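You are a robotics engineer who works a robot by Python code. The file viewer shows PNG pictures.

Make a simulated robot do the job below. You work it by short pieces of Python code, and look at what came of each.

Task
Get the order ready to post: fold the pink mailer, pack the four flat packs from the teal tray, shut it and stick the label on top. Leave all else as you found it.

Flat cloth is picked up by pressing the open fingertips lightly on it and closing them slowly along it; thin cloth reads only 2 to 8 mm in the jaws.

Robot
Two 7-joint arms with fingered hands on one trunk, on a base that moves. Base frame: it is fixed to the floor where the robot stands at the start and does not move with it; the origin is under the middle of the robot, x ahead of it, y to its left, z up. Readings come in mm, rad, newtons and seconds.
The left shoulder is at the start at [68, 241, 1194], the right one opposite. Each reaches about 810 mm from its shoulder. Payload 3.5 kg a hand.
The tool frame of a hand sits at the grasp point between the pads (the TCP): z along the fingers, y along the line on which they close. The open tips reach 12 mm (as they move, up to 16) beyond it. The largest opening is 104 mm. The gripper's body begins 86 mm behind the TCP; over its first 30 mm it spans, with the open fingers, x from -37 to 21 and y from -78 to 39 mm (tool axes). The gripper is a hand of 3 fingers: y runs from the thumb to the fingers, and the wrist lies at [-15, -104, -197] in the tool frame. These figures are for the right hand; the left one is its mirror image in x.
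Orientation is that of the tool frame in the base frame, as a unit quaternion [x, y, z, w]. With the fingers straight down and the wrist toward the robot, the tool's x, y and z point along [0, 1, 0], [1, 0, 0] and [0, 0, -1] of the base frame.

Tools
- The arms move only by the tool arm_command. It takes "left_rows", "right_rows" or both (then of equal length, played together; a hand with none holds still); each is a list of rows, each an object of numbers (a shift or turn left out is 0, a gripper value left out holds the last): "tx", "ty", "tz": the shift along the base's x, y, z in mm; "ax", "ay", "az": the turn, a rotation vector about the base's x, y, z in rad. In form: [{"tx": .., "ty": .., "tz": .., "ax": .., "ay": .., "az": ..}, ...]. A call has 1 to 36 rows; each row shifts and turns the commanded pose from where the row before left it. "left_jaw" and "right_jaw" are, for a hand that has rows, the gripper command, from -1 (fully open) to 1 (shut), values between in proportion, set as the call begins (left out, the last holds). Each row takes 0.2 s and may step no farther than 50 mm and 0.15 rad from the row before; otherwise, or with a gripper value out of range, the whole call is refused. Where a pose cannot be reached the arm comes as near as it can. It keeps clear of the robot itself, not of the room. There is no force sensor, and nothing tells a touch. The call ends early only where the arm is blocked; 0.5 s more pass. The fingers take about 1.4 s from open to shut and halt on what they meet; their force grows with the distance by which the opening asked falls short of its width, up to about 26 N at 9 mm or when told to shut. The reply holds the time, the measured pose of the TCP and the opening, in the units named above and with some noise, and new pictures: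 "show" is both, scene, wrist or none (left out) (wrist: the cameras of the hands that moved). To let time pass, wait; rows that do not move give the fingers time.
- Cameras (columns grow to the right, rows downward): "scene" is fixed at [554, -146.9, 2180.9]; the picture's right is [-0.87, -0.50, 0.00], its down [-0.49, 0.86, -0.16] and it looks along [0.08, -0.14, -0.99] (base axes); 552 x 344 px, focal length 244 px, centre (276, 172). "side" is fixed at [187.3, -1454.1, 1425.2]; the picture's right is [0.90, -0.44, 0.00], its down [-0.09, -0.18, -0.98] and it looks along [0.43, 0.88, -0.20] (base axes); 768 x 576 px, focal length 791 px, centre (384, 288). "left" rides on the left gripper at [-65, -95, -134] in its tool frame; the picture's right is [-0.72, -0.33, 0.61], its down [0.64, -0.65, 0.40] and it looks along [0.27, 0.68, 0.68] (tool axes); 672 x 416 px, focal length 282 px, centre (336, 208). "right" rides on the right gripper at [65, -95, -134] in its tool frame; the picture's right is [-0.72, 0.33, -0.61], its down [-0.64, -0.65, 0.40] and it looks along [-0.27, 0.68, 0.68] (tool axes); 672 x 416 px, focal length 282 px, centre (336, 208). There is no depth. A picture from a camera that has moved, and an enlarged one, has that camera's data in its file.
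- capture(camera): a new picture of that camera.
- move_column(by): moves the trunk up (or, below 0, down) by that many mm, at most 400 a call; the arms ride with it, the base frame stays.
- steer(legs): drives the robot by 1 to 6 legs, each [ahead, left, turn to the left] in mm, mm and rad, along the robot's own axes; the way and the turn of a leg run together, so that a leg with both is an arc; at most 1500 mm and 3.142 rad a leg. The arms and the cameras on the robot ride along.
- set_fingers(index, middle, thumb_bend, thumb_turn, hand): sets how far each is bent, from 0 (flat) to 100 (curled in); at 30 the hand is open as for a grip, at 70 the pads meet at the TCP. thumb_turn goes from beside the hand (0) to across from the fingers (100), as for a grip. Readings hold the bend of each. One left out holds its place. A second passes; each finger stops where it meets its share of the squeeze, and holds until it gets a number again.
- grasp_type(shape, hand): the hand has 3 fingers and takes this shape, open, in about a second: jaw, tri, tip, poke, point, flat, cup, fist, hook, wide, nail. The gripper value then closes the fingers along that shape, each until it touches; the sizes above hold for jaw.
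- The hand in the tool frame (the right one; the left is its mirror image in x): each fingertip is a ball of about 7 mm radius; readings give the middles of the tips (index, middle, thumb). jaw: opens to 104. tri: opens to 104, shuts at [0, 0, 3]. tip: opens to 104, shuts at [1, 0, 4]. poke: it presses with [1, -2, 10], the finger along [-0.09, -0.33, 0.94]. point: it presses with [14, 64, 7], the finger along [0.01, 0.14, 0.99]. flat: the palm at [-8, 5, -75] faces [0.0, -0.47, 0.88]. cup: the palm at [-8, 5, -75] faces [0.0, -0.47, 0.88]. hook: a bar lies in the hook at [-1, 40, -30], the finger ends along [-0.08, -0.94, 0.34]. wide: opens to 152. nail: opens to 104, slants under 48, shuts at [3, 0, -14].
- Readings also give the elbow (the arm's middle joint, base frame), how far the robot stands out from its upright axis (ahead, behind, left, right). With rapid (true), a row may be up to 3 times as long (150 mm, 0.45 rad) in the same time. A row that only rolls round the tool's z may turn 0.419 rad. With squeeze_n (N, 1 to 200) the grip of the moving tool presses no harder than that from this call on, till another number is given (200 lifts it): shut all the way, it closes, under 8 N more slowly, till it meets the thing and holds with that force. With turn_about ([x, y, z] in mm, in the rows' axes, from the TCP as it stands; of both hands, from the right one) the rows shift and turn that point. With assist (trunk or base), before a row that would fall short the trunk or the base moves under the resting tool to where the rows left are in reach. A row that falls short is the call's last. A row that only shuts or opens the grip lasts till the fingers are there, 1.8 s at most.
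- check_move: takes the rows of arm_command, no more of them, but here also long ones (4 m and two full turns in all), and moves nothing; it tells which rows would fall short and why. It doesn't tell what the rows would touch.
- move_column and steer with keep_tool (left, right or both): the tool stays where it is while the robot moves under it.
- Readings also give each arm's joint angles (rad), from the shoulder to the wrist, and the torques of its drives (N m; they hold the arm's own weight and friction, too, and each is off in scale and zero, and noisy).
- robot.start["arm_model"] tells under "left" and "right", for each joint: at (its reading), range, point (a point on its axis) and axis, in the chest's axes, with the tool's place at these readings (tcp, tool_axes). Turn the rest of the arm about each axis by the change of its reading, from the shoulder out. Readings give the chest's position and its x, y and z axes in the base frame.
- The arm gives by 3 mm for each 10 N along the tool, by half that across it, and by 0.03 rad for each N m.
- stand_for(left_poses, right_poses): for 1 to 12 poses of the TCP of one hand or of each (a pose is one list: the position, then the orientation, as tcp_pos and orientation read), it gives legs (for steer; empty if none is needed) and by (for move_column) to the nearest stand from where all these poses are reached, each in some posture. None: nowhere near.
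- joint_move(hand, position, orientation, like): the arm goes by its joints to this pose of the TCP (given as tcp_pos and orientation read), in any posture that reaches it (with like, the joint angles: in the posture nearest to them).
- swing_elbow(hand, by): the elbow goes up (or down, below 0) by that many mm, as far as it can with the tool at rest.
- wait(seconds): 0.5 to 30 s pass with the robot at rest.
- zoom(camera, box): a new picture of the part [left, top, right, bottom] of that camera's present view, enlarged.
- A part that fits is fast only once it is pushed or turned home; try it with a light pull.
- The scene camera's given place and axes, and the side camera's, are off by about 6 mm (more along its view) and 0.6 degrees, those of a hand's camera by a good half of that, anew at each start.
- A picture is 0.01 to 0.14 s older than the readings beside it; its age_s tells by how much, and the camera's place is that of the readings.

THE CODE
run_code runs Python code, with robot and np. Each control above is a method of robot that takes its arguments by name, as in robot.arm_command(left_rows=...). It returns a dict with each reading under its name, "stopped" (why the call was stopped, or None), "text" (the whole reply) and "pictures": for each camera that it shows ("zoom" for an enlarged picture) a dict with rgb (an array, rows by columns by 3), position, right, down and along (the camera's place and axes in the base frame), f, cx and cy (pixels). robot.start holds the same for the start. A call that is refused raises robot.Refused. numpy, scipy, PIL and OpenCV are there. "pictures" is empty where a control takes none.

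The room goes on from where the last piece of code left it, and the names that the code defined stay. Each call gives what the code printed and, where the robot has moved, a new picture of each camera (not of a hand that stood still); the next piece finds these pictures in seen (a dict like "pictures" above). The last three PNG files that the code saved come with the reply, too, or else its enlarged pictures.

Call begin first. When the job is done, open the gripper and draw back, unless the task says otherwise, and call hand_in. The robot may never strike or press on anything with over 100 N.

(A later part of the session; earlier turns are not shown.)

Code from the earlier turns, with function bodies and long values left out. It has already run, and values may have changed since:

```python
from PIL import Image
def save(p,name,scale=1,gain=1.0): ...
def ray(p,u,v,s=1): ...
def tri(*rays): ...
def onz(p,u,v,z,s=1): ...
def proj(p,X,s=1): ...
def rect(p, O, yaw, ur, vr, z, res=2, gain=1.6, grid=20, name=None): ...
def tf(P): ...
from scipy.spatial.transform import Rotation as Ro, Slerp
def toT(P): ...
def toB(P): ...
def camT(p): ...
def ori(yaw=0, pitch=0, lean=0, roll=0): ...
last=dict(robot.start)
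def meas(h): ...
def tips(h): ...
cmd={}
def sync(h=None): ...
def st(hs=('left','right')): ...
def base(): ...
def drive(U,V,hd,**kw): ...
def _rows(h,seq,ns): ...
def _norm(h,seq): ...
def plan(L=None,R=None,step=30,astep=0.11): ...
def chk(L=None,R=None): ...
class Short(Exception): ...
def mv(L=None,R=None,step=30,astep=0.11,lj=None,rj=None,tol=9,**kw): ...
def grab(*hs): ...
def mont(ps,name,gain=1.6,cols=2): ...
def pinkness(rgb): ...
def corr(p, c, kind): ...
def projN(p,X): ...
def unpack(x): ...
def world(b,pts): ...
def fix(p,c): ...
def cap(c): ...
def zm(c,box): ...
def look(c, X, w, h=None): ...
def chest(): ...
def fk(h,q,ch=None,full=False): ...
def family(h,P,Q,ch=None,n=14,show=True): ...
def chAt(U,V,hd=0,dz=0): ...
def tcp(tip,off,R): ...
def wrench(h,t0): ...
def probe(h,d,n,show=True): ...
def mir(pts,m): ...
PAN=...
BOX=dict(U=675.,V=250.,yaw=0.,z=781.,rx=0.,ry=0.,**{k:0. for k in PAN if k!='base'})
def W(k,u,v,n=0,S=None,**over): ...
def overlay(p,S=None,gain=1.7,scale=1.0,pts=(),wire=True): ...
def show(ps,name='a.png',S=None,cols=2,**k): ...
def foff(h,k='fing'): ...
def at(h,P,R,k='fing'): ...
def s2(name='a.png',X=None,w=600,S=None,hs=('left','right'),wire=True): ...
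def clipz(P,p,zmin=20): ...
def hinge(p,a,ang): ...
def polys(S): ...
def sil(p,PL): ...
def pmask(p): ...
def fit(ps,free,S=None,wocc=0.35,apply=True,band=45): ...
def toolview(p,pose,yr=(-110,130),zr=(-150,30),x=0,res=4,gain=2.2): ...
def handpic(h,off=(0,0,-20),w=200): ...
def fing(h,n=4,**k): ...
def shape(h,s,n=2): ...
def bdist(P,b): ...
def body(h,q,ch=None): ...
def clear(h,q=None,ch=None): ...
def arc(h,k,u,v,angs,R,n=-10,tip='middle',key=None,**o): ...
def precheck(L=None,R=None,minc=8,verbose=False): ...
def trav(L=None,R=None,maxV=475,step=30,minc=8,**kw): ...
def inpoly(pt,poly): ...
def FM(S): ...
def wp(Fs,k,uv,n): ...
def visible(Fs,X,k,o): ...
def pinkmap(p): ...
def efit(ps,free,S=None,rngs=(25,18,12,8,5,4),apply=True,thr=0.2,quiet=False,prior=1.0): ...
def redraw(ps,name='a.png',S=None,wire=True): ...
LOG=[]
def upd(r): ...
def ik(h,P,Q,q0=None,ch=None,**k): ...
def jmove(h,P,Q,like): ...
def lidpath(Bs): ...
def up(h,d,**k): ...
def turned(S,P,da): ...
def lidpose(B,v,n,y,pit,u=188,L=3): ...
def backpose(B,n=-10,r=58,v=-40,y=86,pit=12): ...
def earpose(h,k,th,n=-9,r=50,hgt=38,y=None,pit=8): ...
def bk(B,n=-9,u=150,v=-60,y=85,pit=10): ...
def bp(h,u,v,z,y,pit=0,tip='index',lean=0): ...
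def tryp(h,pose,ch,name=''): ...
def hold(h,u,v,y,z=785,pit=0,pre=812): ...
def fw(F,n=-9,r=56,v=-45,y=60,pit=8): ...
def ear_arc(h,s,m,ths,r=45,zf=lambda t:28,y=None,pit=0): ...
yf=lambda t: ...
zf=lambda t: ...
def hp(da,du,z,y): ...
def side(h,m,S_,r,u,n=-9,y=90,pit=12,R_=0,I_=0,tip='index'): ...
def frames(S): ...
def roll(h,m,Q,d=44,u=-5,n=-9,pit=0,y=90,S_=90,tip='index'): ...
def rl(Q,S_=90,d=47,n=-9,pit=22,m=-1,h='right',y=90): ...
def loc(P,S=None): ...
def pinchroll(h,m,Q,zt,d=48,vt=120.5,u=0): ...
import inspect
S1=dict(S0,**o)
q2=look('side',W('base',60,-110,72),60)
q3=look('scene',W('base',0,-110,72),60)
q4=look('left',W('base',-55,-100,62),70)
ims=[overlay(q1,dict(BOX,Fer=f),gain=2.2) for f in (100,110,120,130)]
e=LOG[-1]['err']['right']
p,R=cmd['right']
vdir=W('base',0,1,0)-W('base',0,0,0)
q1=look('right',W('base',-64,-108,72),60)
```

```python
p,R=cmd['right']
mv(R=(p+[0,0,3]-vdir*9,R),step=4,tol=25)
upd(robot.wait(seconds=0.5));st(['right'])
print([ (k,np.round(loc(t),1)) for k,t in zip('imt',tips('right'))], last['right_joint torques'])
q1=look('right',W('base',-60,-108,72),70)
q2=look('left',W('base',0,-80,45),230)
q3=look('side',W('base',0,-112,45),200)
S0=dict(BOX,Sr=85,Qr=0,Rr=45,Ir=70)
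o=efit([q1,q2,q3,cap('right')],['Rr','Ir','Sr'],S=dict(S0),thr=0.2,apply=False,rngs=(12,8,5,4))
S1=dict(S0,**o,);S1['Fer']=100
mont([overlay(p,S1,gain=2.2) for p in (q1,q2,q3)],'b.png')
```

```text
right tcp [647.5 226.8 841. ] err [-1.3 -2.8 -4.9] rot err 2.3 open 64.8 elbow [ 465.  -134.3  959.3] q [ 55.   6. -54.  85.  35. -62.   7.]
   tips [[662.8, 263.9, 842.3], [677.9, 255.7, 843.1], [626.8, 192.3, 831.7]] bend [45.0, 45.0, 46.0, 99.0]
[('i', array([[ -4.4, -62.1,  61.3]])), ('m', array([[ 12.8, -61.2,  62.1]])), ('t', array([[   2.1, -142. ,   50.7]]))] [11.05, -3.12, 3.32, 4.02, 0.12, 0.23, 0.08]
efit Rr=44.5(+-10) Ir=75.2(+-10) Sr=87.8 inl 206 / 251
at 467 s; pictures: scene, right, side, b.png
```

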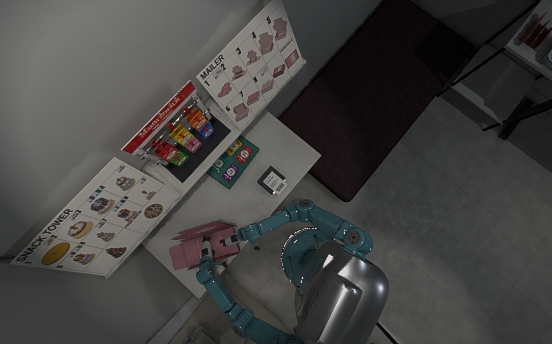

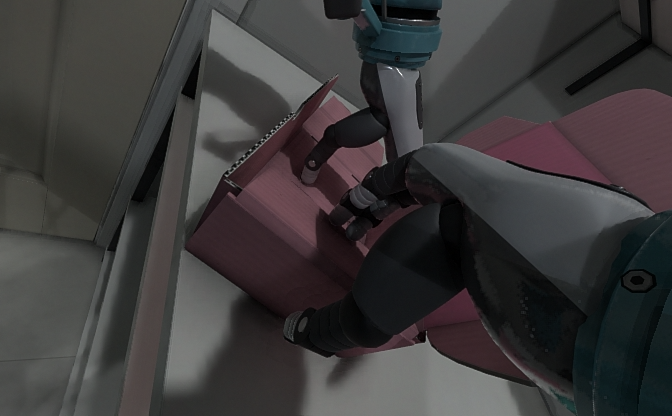

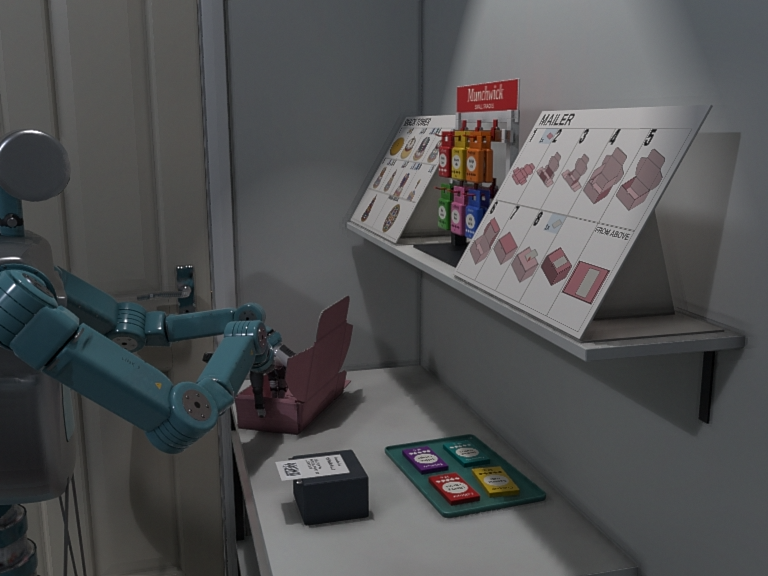

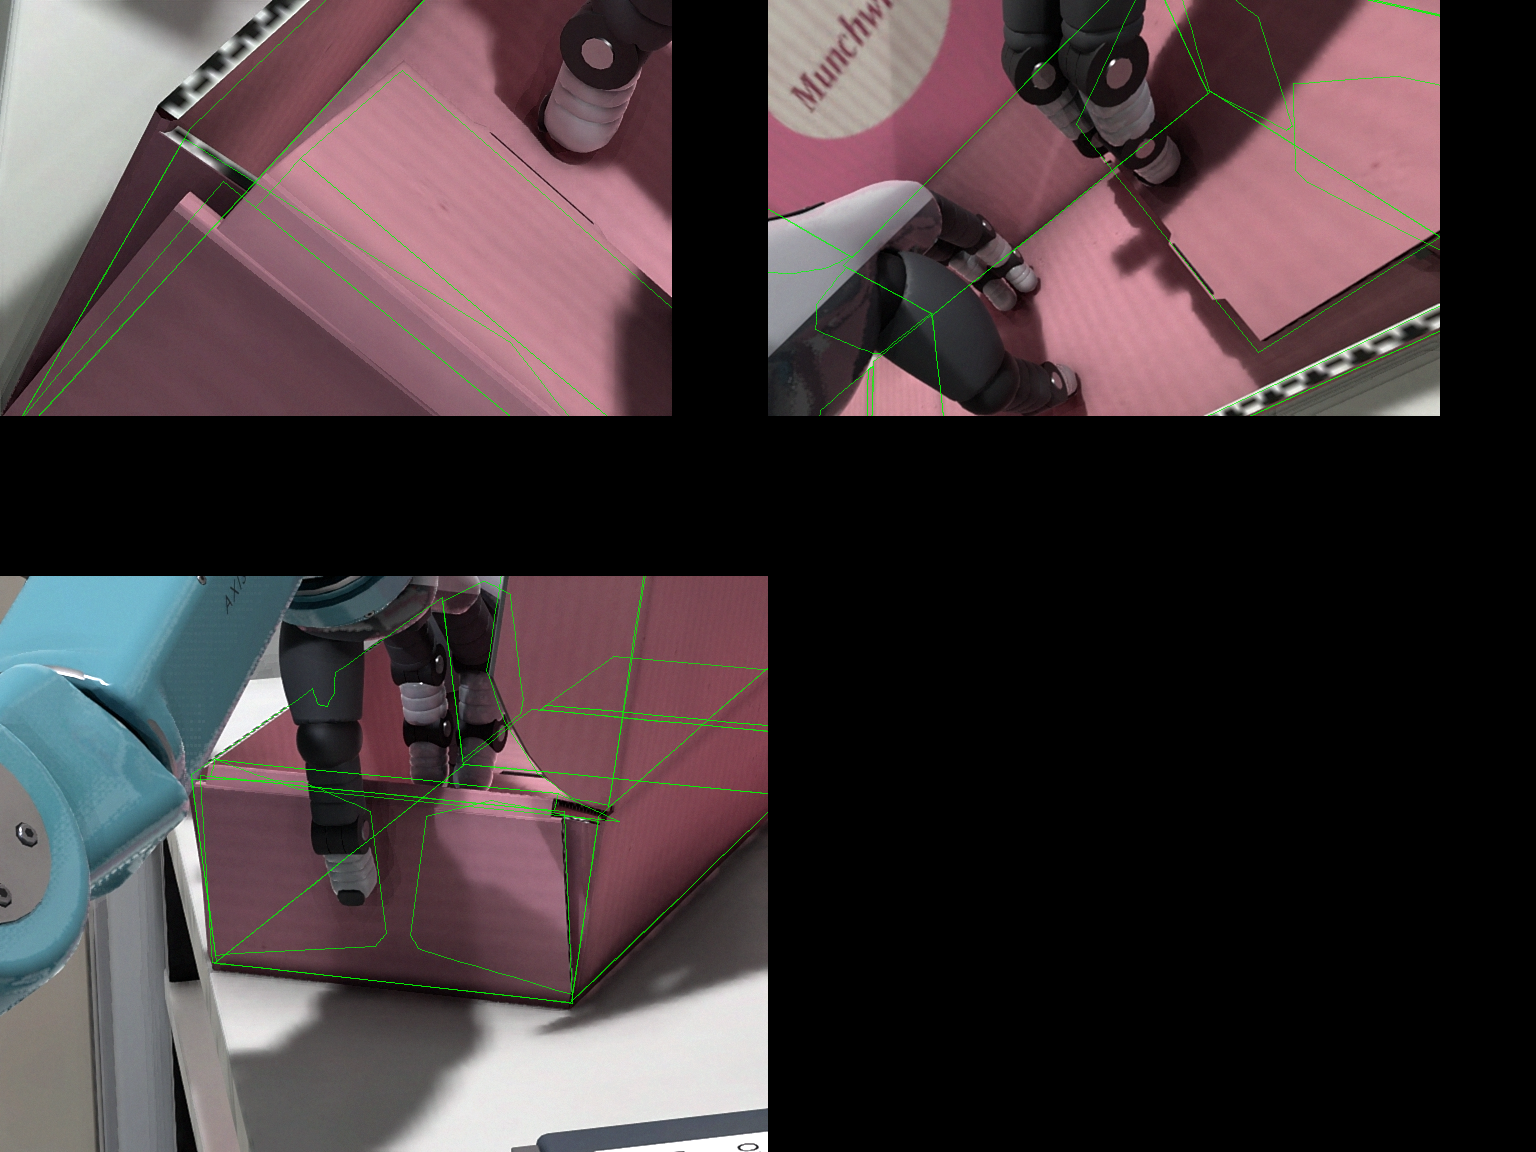

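```python
sync('right')
BOX.update(Sr=87,Rr=0,Ir=0,Qr=120,Fer=98)
def pinch2(h,m,F,T,u=2):
    F=np.array([u,m*F[0],F[1]]);T=np.array([u,m*T[0],T[1]])
    dv=abs(F[1]-T[1]);dz=F[2]-T[2];w=np.hypot(dv,dz)-15;pit=np.degrees(np.arctan2(dz,dv))
    R=ori(BOX['yaw']-m*90,pit);M=(F+T)/2
    return (W('base',*M)-R@[0,0,3],R),float(np.clip(1-w/52,-1,1))
def pstep(h,m,F,T,tol=5,u=2):
    P,j=pinch2(h,m,F,T,u)
    mv(**{h[0].upper():P,h[0]+'j':j},step=3,tol=30)
    e=meas(h)[0]-cmd[h][0]
    print(np.round(F,1),'->',loc(tips(h))[:,1:].round(1).tolist(),'err',e.round(1),'open',last[h+'_opening'],'asked %.0f'%(52*(1-j)),'t6',last[h+'_joint torques'][5])
    return np.linalg.norm(e)<tol
for ph,vt in ((18,134),(24,128),(30,125),(37,124.5),(44,124.5)):
    a=np.radians(ph);F=(110-52*np.cos(a),74-52*np.sin(a))
    if not pstep('right',-1,F,(vt,F[1]-6)): break
q1=look('right',W('base',-60,-108,72),70)
q2=look('left',W('base',0,-80,45),230)
q3=look('side',W('base',0,-112,45),200)
mont([q1,q2,q3],'b.png',gain=2.2)
```

```text
[60.5 57.9] -> [[-60.8, 57.0], [-59.0, 58.3], [-131.1, 52.3]] err [ 0.5 -0.   0.6] open 57.6 asked 59 t6 0.18
[62.5 52.8] -> [[-62.8, 52.3], [-61.1, 52.8], [-126.4, 46.8]] err [0.2 0.8 0.7] open 50.9 asked 51 t6 0.18
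[65. 48.] -> [[-65.1, 48.2], [-64.2, 47.6], [-124.7, 42.6]] err [0.4 0.2 0.9] open 45.1 asked 45 t6 0.43
[68.5 42.7] -> [[-67.7, 43.3], [-67.1, 42.5], [-124.1, 38.1]] err [1.7 0.8 0.9] open 41.9 asked 41 t6 0.28
[72.6 37.9] -> [[-71.6, 38.2], [-71.7, 38.2], [-123.7, 32.7]] err [0.6 0.6 0.9] open 38.1 asked 37 t6 0.02
at 471 s; pictures: scene, right, side, b.png
```

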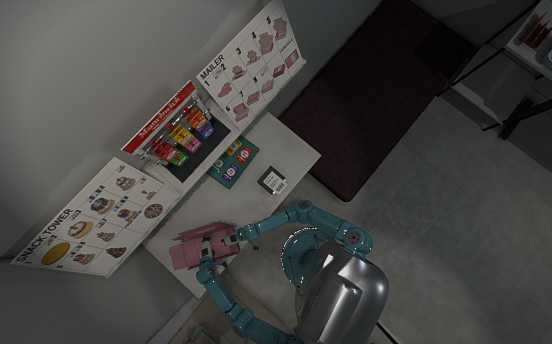

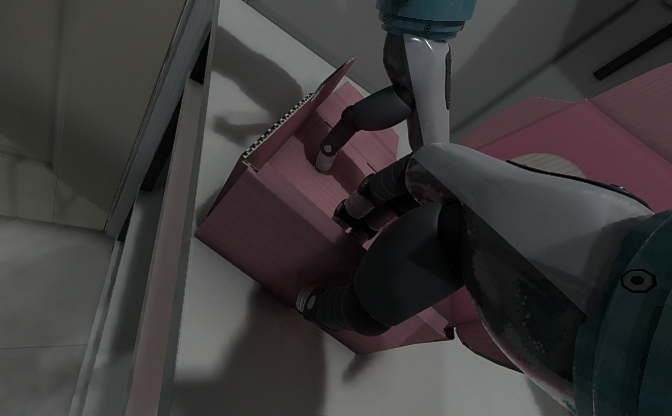

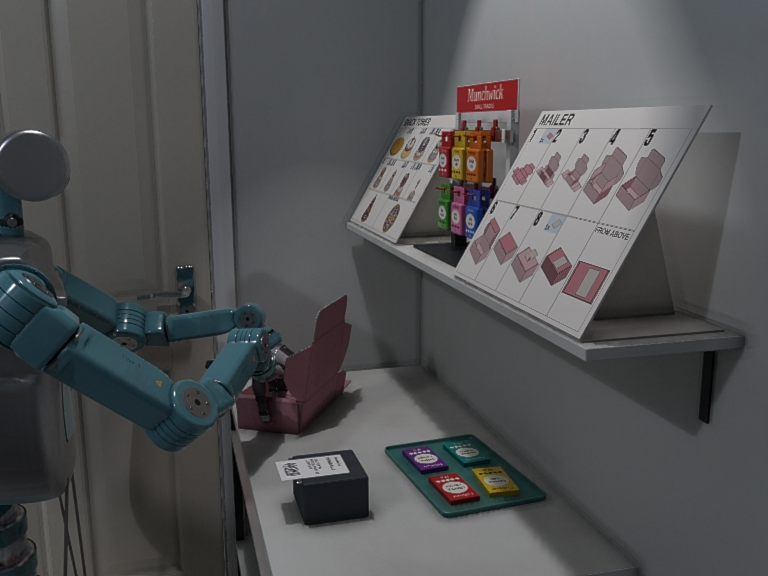

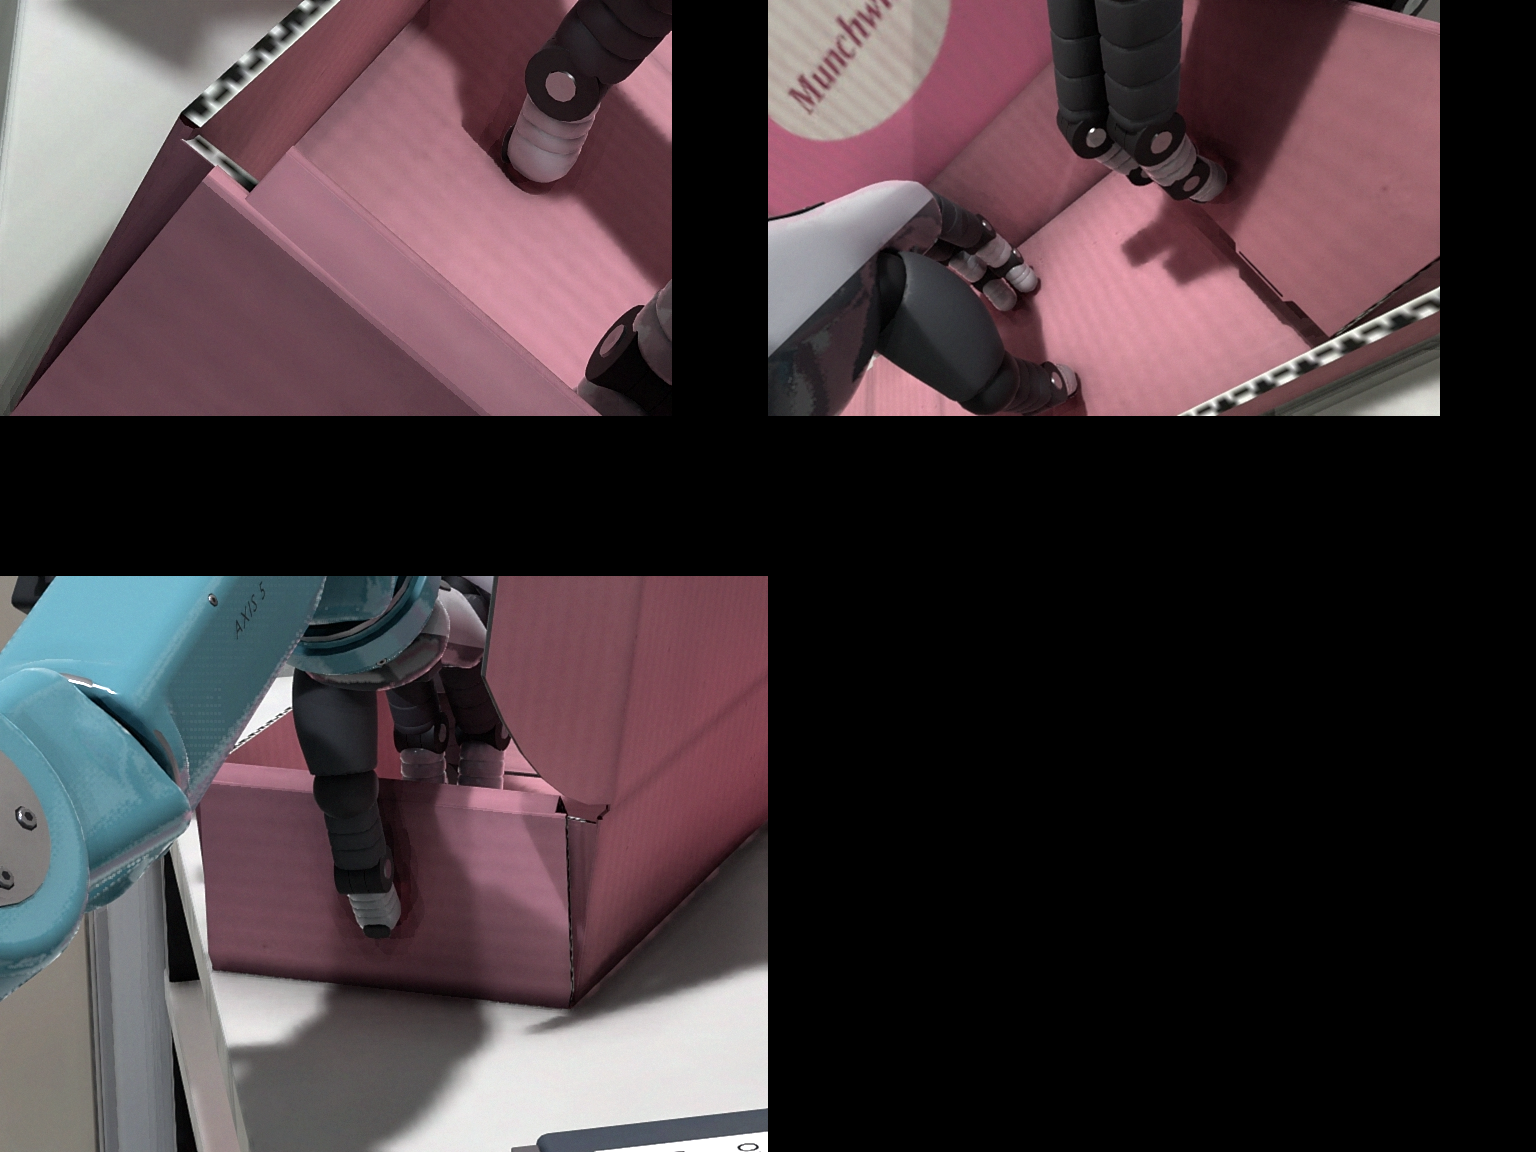

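```python
for ph,vt in ((51,124),(58,123.5),(64,123),(70,122.5)):
    a=np.radians(ph);F=(109-52*np.cos(a),74-52*np.sin(a))
    if not pstep('right',-1,F,(vt,F[1]-3)): break
q1=look('right',W('base',-60,-108,72),70)
q2=look('left',W('base',0,-95,20),200)
q3=look('side',W('base',0,-112,45),200)
mont([q1,q2,q3,look('scene',W('base',0,-90,60),240)],'b.png',gain=2.2)
```

```text
[76.3 33.6] -> [[-73.5, 35.7], [-73.8, 37.8], [-121.5, 35.0]] err [0.1 1.  3.3] open 36.1 asked 33 t6 -0.58
[81.4 29.9] -> [[-73.6, 36.1], [-74.0, 38.3], [-120.6, 34.5]] err [1.6 2.6 7.1] open 35.8 asked 27 t6 -1.33
at 473 s; pictures: scene, side, b.png
```

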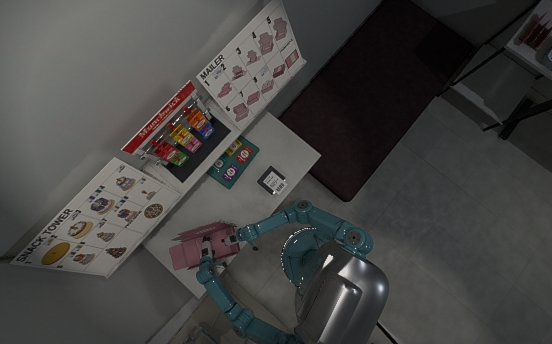

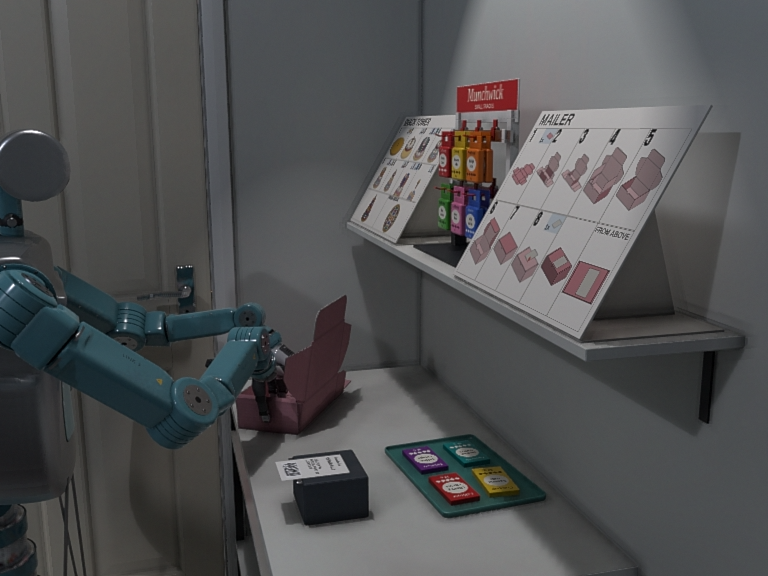

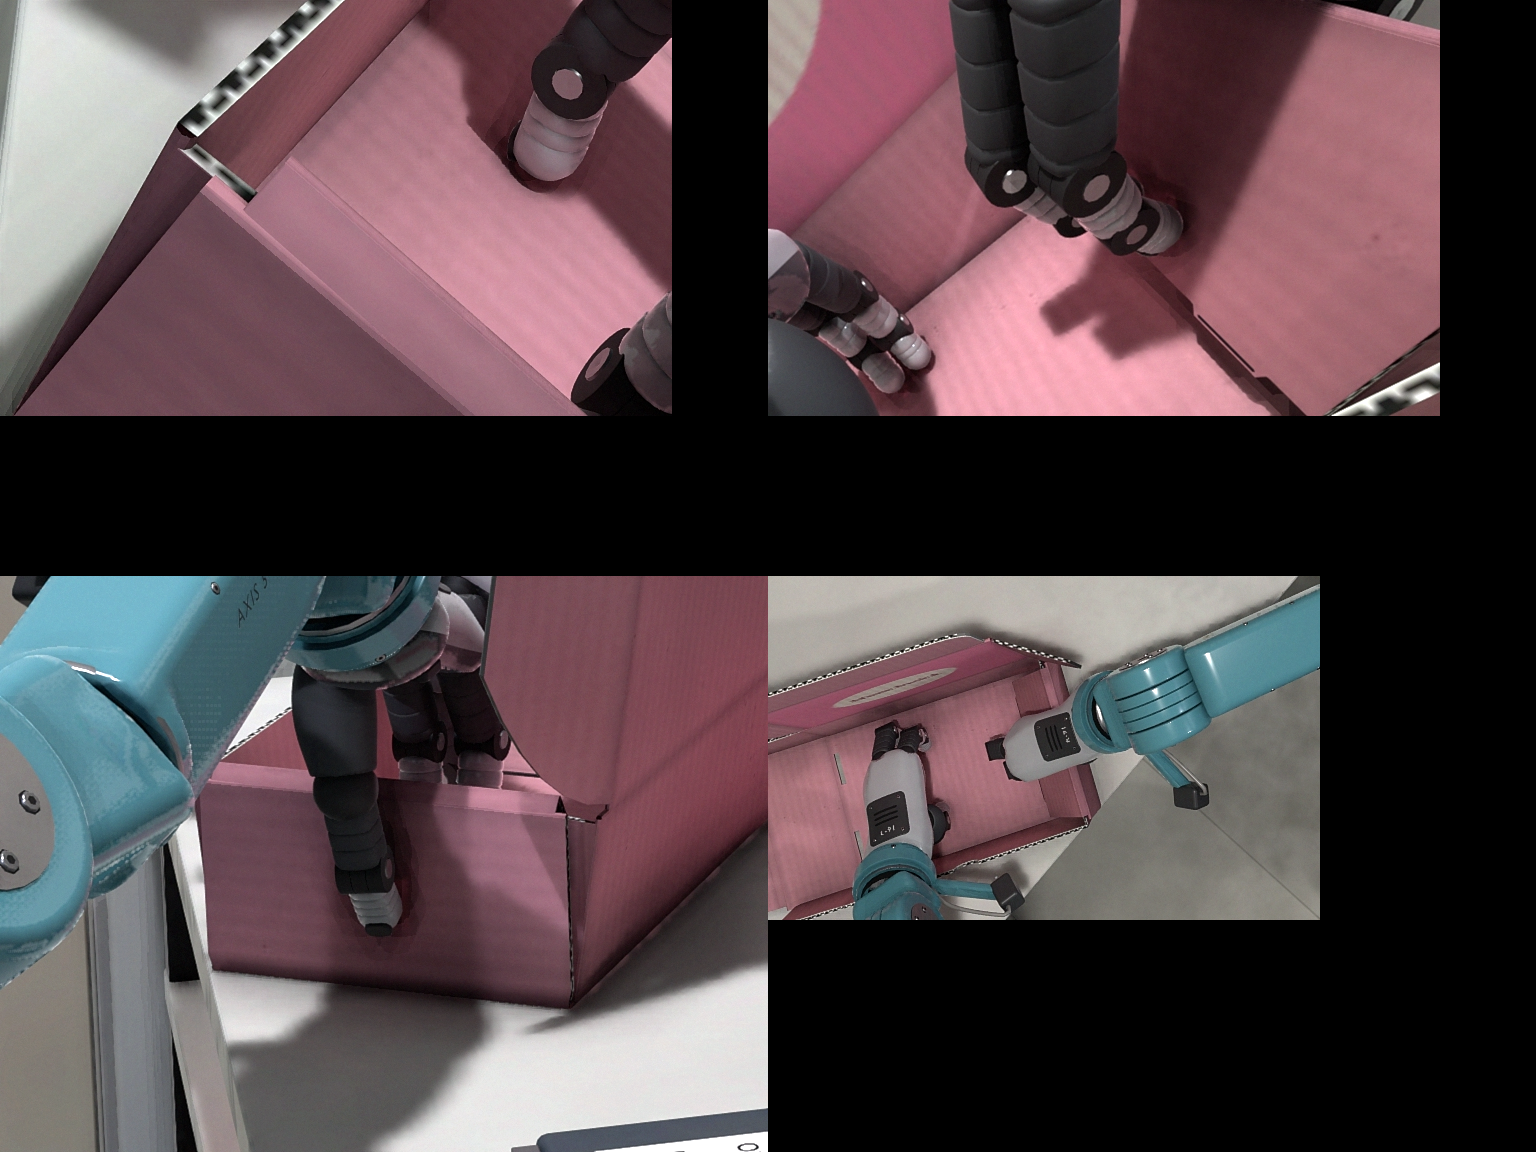

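```python
def onu(p,px,u):
    o,d=ray(p,*px);o=loc(o)[0];d=loc(p['position']+d)[0]-o;return (o+d*(u-o[0])/d[0]).round(1)
q1=look('right',W('base',-66,-108,72),30)
q2=look('side',W('base',66,-108,72),30)
q3=look('scene',W('base',60,-108,72),30)
q4=look('left',W('base',0,-105,70),120)
save(q1,'a.png',1.5,2.2)
def crop(p,X,w,s):
    a,z=projN(p,X);r=w*p['f']/z/2
    im=Image.fromarray(np.clip(p['rgb']*2.4,0,255).astype(np.uint8)).crop((int(a[0]-r),int(a[1]-r),int(a[0]+r),int(a[1]+r)));return im.resize((s,s),Image.BICUBIC)
mont([crop(q2,W('base',66,-108,68),50,600),crop(q3,W('base',55,-108,72),80,600),q4],'b.png',gain=2.4)
```

```text
at 473 s; pictures: a.png, b.png
```

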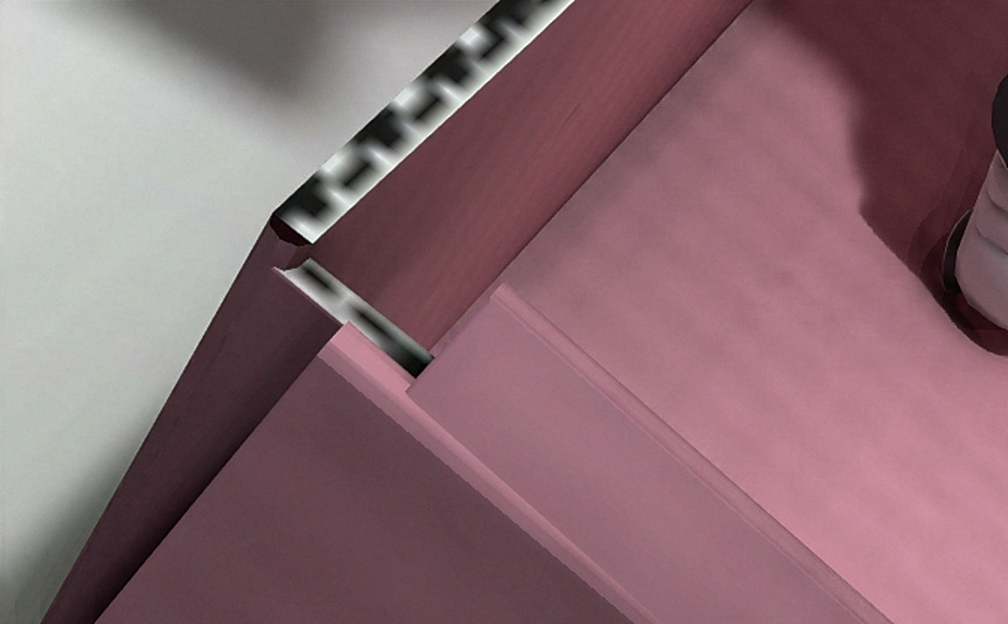

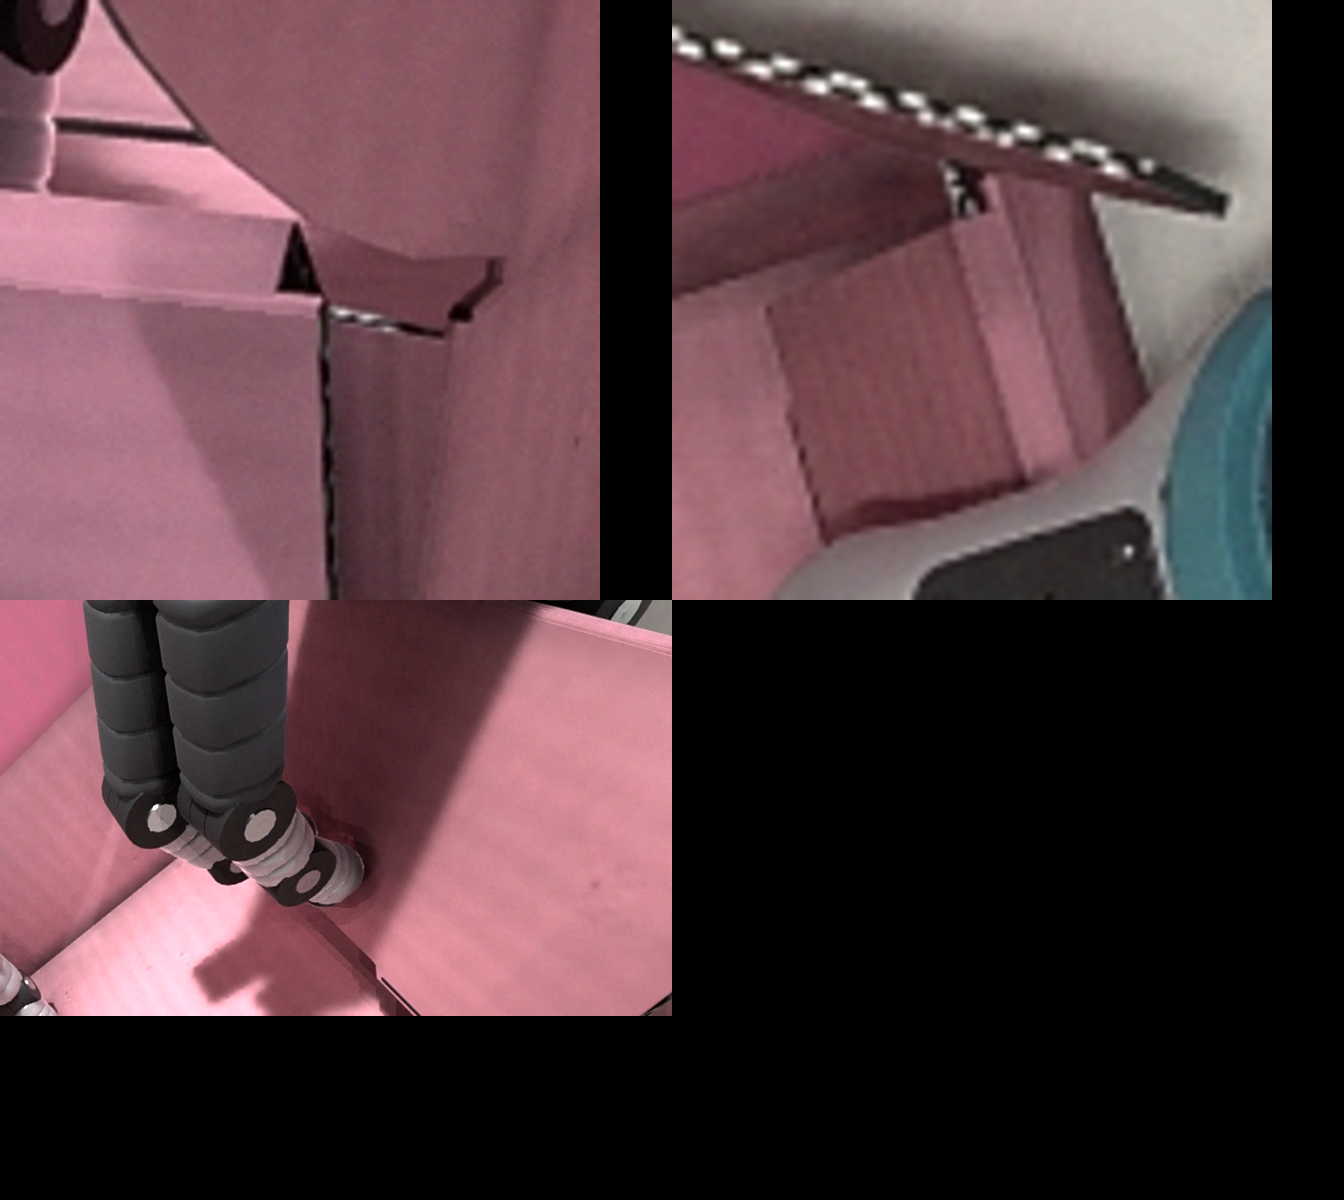

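```python
def pinch2(h,m,F,T,u=2,lean=0):
    F=np.array([u,m*F[0],F[1]]);T=np.array([u,m*T[0],T[1]])
    dv=abs(F[1]-T[1]);dz=F[2]-T[2];w=np.hypot(dv,dz)-15;pit=np.degrees(np.arctan2(dz,dv))
    R=ori(BOX['yaw']-m*90,pit)@Ro.from_euler('y',lean,degrees=True).as_matrix();M=(F+T)/2
    return (W('base',*M)-R@[0,0,3],R),float(np.clip(1-w/52,-1,1))
def pstep(h,m,F,T,tol=5,u=2,lean=0):
    P,j=pinch2(h,m,F,T,u,lean)
    mv(**{h[0].upper():P,h[0]+'j':j},step=3,astep=0.05,tol=30)
    e=meas(h)[0]-cmd[h][0]
    print(np.round(F,1),'->',loc(tips(h))[:,1:].round(1).tolist(),'err',e.round(1),'open',last[h+'_opening'],'asked %.0f'%(52*(1-j)),'t6',last[h+'_joint torques'][5])
    return np.linalg.norm(e)<tol
for ln in (-12,12):
    P,j=pinch2('right',-1,(70.5,40),(123,35),lean=ln)
    print(ln,'wrist',loc(P[0]+P[1]@[-15,-104,-197]).round())
    try: precheck(R=P,verbose=True)
    except Exception as e: print(e)
Rl=ori(BOX['yaw'],15)
A=W('Wl',200,135,0);print('wing pt',A,loc(A),PAN['Wl'][3])
path=[(np.r_[cmd['left'][0][:2],900],cmd['left'][1]),(W('base',20,120,235),Rl),(W('base',100,138,228),Rl),(W('base',88,138,150),Rl),(W('base',40,138,150),Rl)]
precheck(L=path,verbose=True)
```

```text
-12 wrist [[ -25. -219.  225.]]
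right min clear (104, 'table', 'palm') margin 26 end elbow [ 461. -116.  962.] [ 56.   3. -61.  83.  21. -65.  12.]
12 wrist [[  58. -219.  219.]]
right min clear (103, 'table', 'palm') margin 27 end elbow [ 468. -125.  968.] [ 57.   4. -51.  72.  50. -59.  -1.]
wing pt [847.6 382.2 910. ] [[ 92. 135. 129.]] [(141, 101.5), (146, 118), (158, 135), (180, 153), (200, 163.6), (244, 163.6), (267, 103)]
Traceback (most recent call last):
  File "code90", line 20, in <module>
    precheck(L=path,verbose=True)
    ~~~~~~~~^^^^^^^^^^^^^^^^^^^^^
  File "code36", line 7, in precheck
    if e>0.01: raise Short(f'unreachable {h} {P} q={np.degrees(q).round()}')
               ^^^^^^^^^^^^^^^^^^^^^^^^^^^^^^^^^^^^^^^^^^^^^^^^^^^^^^^^^^^^^
Short: unreachable left [ 855.9  380.7 1009. ] q=[ 99.   6. -35.   2.  75. -59. -58.]
at 473 s; pictures: none, as the robot has not moved
```

```python
offL=np.array([2.5,46,4])
for pit in (30,40,50):
    Rl=ori(BOX['yaw'],pit)
    f=lambda u,v,z:(tcp(W('base',u,v,z),offL,Rl),Rl)
    path=[(np.r_[cmd['left'][0][:2],900],cmd['left'][1]),f(50,120,205),f(120,140,205),f(114,140,158),f(55,140,165)]
    try: precheck(L=path,verbose=True);print(pit,'ok',[np.degrees(ik('left',*p,np.array(last['left_joint angles']))[0]).round() for p in path[2:4]])
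    except Exception as e: print(pit,e)
print(base(),chest())
```

```text
30 clearance left (7, 'handle', 'elbow') at [753.1 392.4 949.8]
40 clearance left (3, 'handle', 'fore') at [758.6 394.4 947.6]
50 clearance left (-1, 'handle', 'fore') at [764.3 394.5 944.4]
(array([120.2,  57.1]), np.float64(0.1744768762233649)) (array([ 175.8,   67. , 1163.5]), array([[ 1. , -0.2,  0.2],
       [ 0.2,  1. ,  0. ],
       [-0.2,  0. ,  1. ]]))
at 473 s; pictures: none, as the robot has not moved
```

```python
for yw in (-15,-5,5):
  for pit in (25,35):
    Rl=ori(yw,pit)
    f=lambda u,v,z:(tcp(W('base',u,v,z),offL,Rl),Rl)
    path=[(np.r_[cmd['left'][0][:2],880],cmd['left'][1]),f(40,100,205),f(70,140,208),f(120,140,205),f(114,140,158),f(55,140,165)]
    try: precheck(L=path,verbose=True);print(yw,pit,'ok',[np.degrees(ik('left',*p,np.array(last['left_joint angles']))[0]).round() for p in path[3:5]])
    except Exception as e: print(yw,pit,e)
```

```text
left min clear (8, 'handle', 'elbow') margin 42 end elbow [338. 479. 992.] [ 55.  29. -26.  76.  53. -49. -13.]
-15 25 ok [array([ 68.,  20., -28.,  60.,  50., -49., -14.]), array([ 64.,  20., -28.,  59.,  52., -44., -18.])]
left min clear (16, 'handle', 'elbow') margin 42 end elbow [316. 480. 972.] [ 49.  30. -24.  77.  58. -35. -19.]
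-15 35 ok [array([ 61.,  21., -26.,  65.,  54., -37., -19.]), array([ 57.,  21., -27.,  61.,  58., -32., -25.])]
left min clear (15, 'handle', 'elbow') margin 42 end elbow [334. 473. 982.] [ 53.  28. -28.  83.  35. -50.   8.]
-5 25 ok [array([ 66.,  19., -30.,  68.,  32., -51.,   6.]), array([ 61.,  19., -30.,  67.,  32., -45.,   5.])]
left min clear (19, 'handle', 'elbow') margin 42 end elbow [311. 469. 959.] [ 46.  28. -25.  84.  31. -37.   8.]
-5 35 ok [array([ 58.,  19., -27.,  72.,  28., -39.,   6.]), array([ 54.,  18., -26.,  69.,  28., -33.,   3.])]
left min clear (19, 'handle', 'elbow') margin 39 end elbow [339. 460. 975.] [ 53.  26. -30.  86.  18. -55.  25.]
5 25 ok [array([ 65.,  16., -32.,  71.,  16., -56.,  23.]), array([ 59.,  15., -31.,  70.,  14., -50.,  23.])]
left min clear (21, 'handle', 'elbow') margin 38 end elbow [316. 449. 947.] [ 45.  24. -26.  88.   9. -43.  27.]
5 35 ok [array([ 56.,  14., -27.,  75.,   7., -45.,  24.]), array([ 51.,  13., -25.,  73.,   4., -38.,  23.])]
at 473 s; pictures: none, as the robot has not moved
```

```python
pstep('right',-1,(71,39),(123.5,34),lean=0)
pstep('right',-1,(71,39),(123.5,34),lean=-12)
mv(L=(cmd['left'][0]+[0,0,20],),step=7,tol=14)
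print(loc(tips('right')).round(1))
mv(L=(np.r_[cmd['left'][0][:2],880],),lj=-0.4)
offL=foff('left');print(offL)
Rl=ori(-5,30)
f=lambda u,v,z:(tcp(W('base',u,v,z),offL,Rl),Rl)
trav(L=[f(40,100,205),f(60,146,208)],maxV=480)
ps=s2('a.png');efit(ps,['U','V','yaw','B','L','F','Wl','Wr'],thr=0.25);redraw(ps)
```

```text
[71 39] -> [[-71.1, 38.7], [-70.2, 39.2], [-120.2, 35.2]] err [ 1.6 -1.1  0.3] open 38.5 asked 38 t6 0.84
[71 39] -> [[-71.7, 37.9], [-72.7, 41.2], [-119.5, 36.4]] err [ 0.7 -0.6  0.8] open 37.0 asked 38 t6 0.95
[[  -2.9  -68.4   36.8]
 [  13.2  -69.5   39.7]
 [   2.2 -115.5   36. ]]
[ 2.9 43.4  3.7]
left elbow -> [343.2 434.3 957.2]
{'left': ((61, 'handle', 'elbow'), [351.0, 429.0, 966.0])}
efit U=700.1 V=316.5 yaw=-31.6 B=80.8 L=0.9 F=86.4 Wl=0.4 Wr=29.2 inl 506 / 698
at 481 s; pictures: scene, right, left, side, a.png
```

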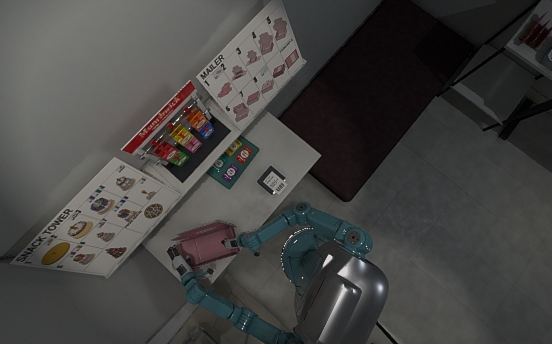

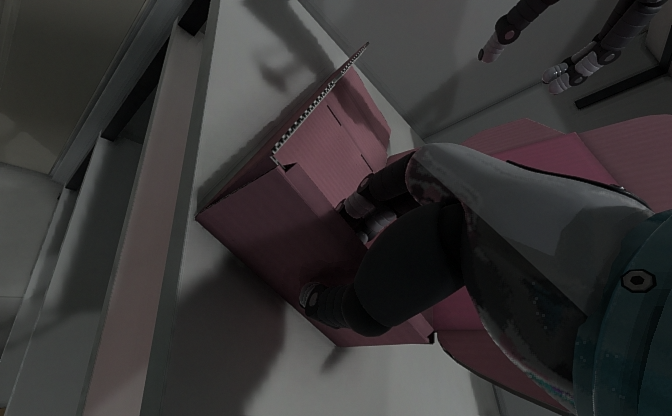

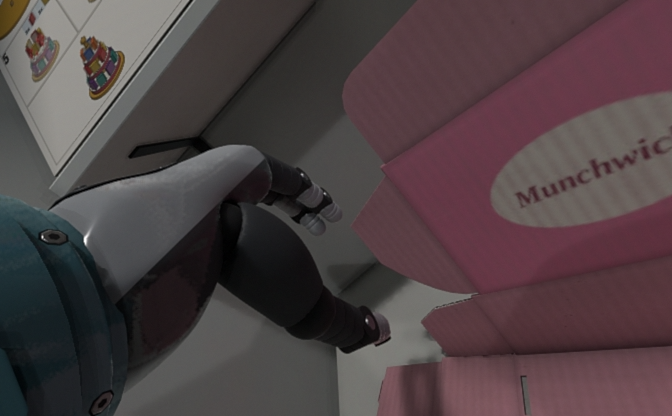

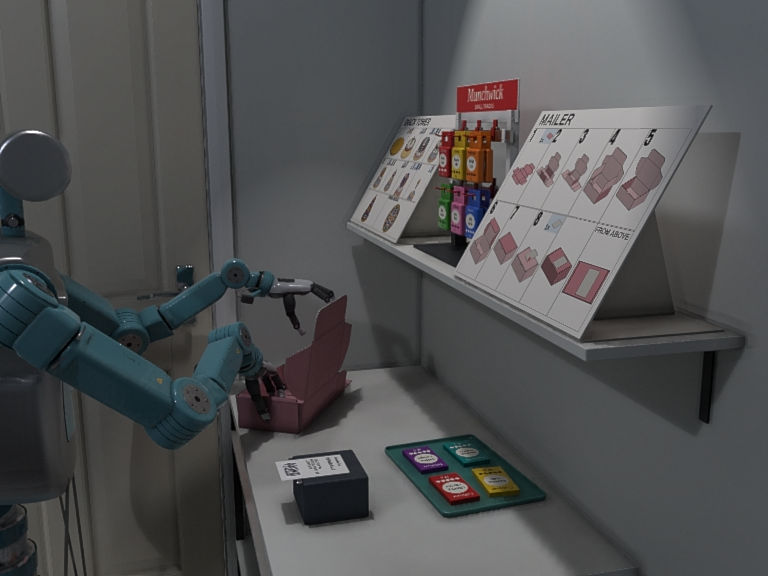

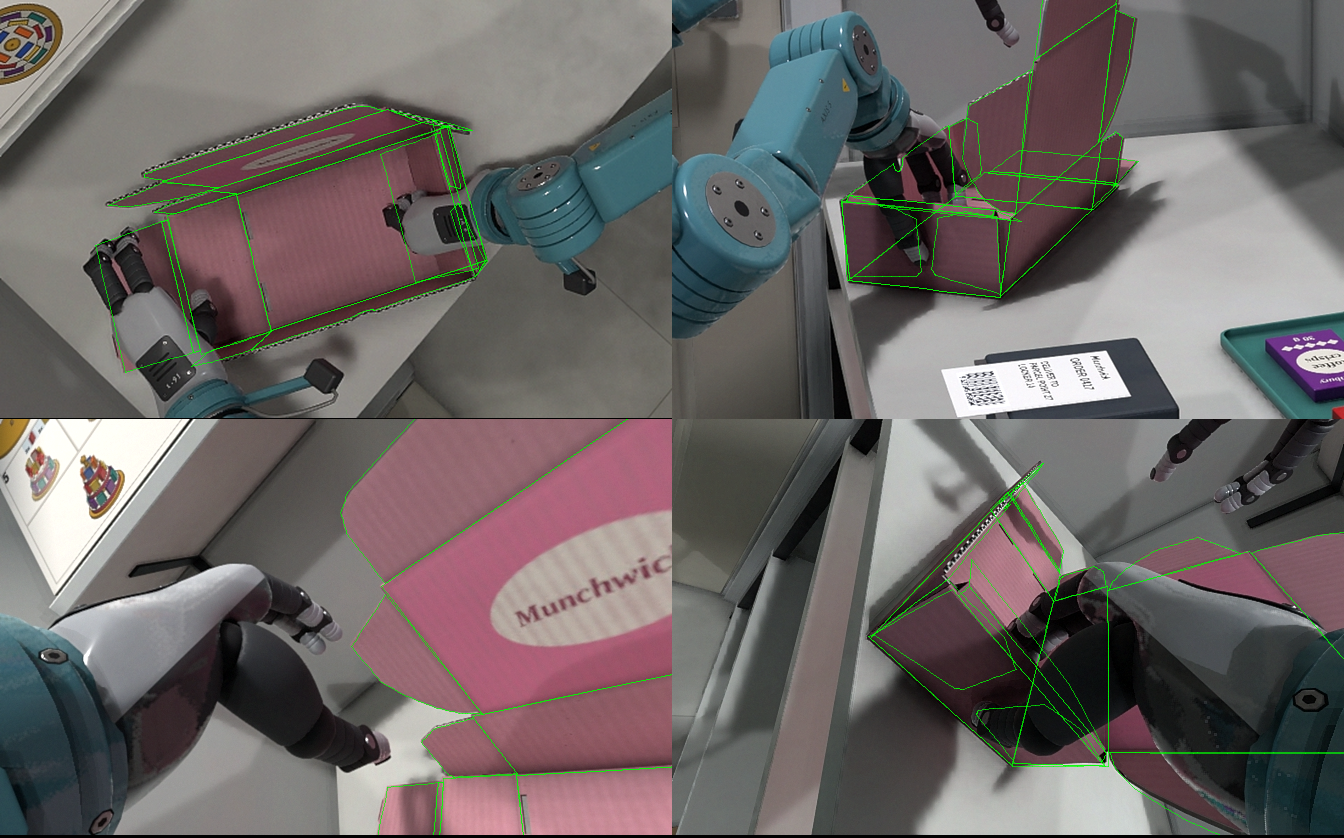

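```python
print(loc(tips('right')).round(1))
trav(L=[f(120,146,208),f(114,144,160)],maxV=480)
mv(L=f(88,144,162),step=8)
ps=s2('a.png');efit(ps,['U','V','yaw','B','L','F','Wl','Wr'],thr=0.25,S=dict(BOX,B=84,L=2))
mv(L=f(66,144,164),step=8)
ps=s2('a.png');efit(ps,['U','V','yaw','B','L','F','Wl','Wr'],thr=0.25,S=dict(BOX,B=BOX['B']+4,L=BOX['L']+3));redraw(ps);st()
```

```text
[[  -3.4  -71.7   36.7]
 [  13.5  -73.1   40.6]
 [   0.9 -119.4   36.2]]
{'left': ((88, 'handle', 'elbow'), [378.0, 399.0, 972.0])}
efit U=699.1 V=318.4 yaw=-30.6 B=85.3 L=3.8 F=86.6 Wl=2.4 Wr=31.9 inl 501 / 701
efit U=689.3 V=323.5 yaw=-25.1 B=86.4 L=3.7 F=85.4 Wl=2.4 Wr=29.2 inl 543 / 762
left tcp [791.7 409.1 926.6] err [ 2.  -0.3  0.1] rot err 0.4 open 73.0 elbow [339.7 428.5 951.4] q [ 48.  18. -13.  80.  30. -48.  -6.]
   tips [[830.0, 399.9, 944.6], [832.7, 417.0, 945.4], [755.6, 412.2, 902.0]] bend [42.0, 42.0, 42.0, 99.0]
right tcp [650.1 232.1 820.3] err [ 0.8  1.4 -0.1] rot err 0.6 open 36.1 elbow [ 463.5 -115.9  960.9] q [ 56.   3. -60.  83.  21. -65.  12.]
   tips [[659.7, 257.4, 817.0], [673.0, 247.8, 821.3], [639.1, 213.2, 815.0]] bend [56.0, 56.0, 58.0, 100.0]
at 486 s; pictures: scene, left, side, a.png
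```

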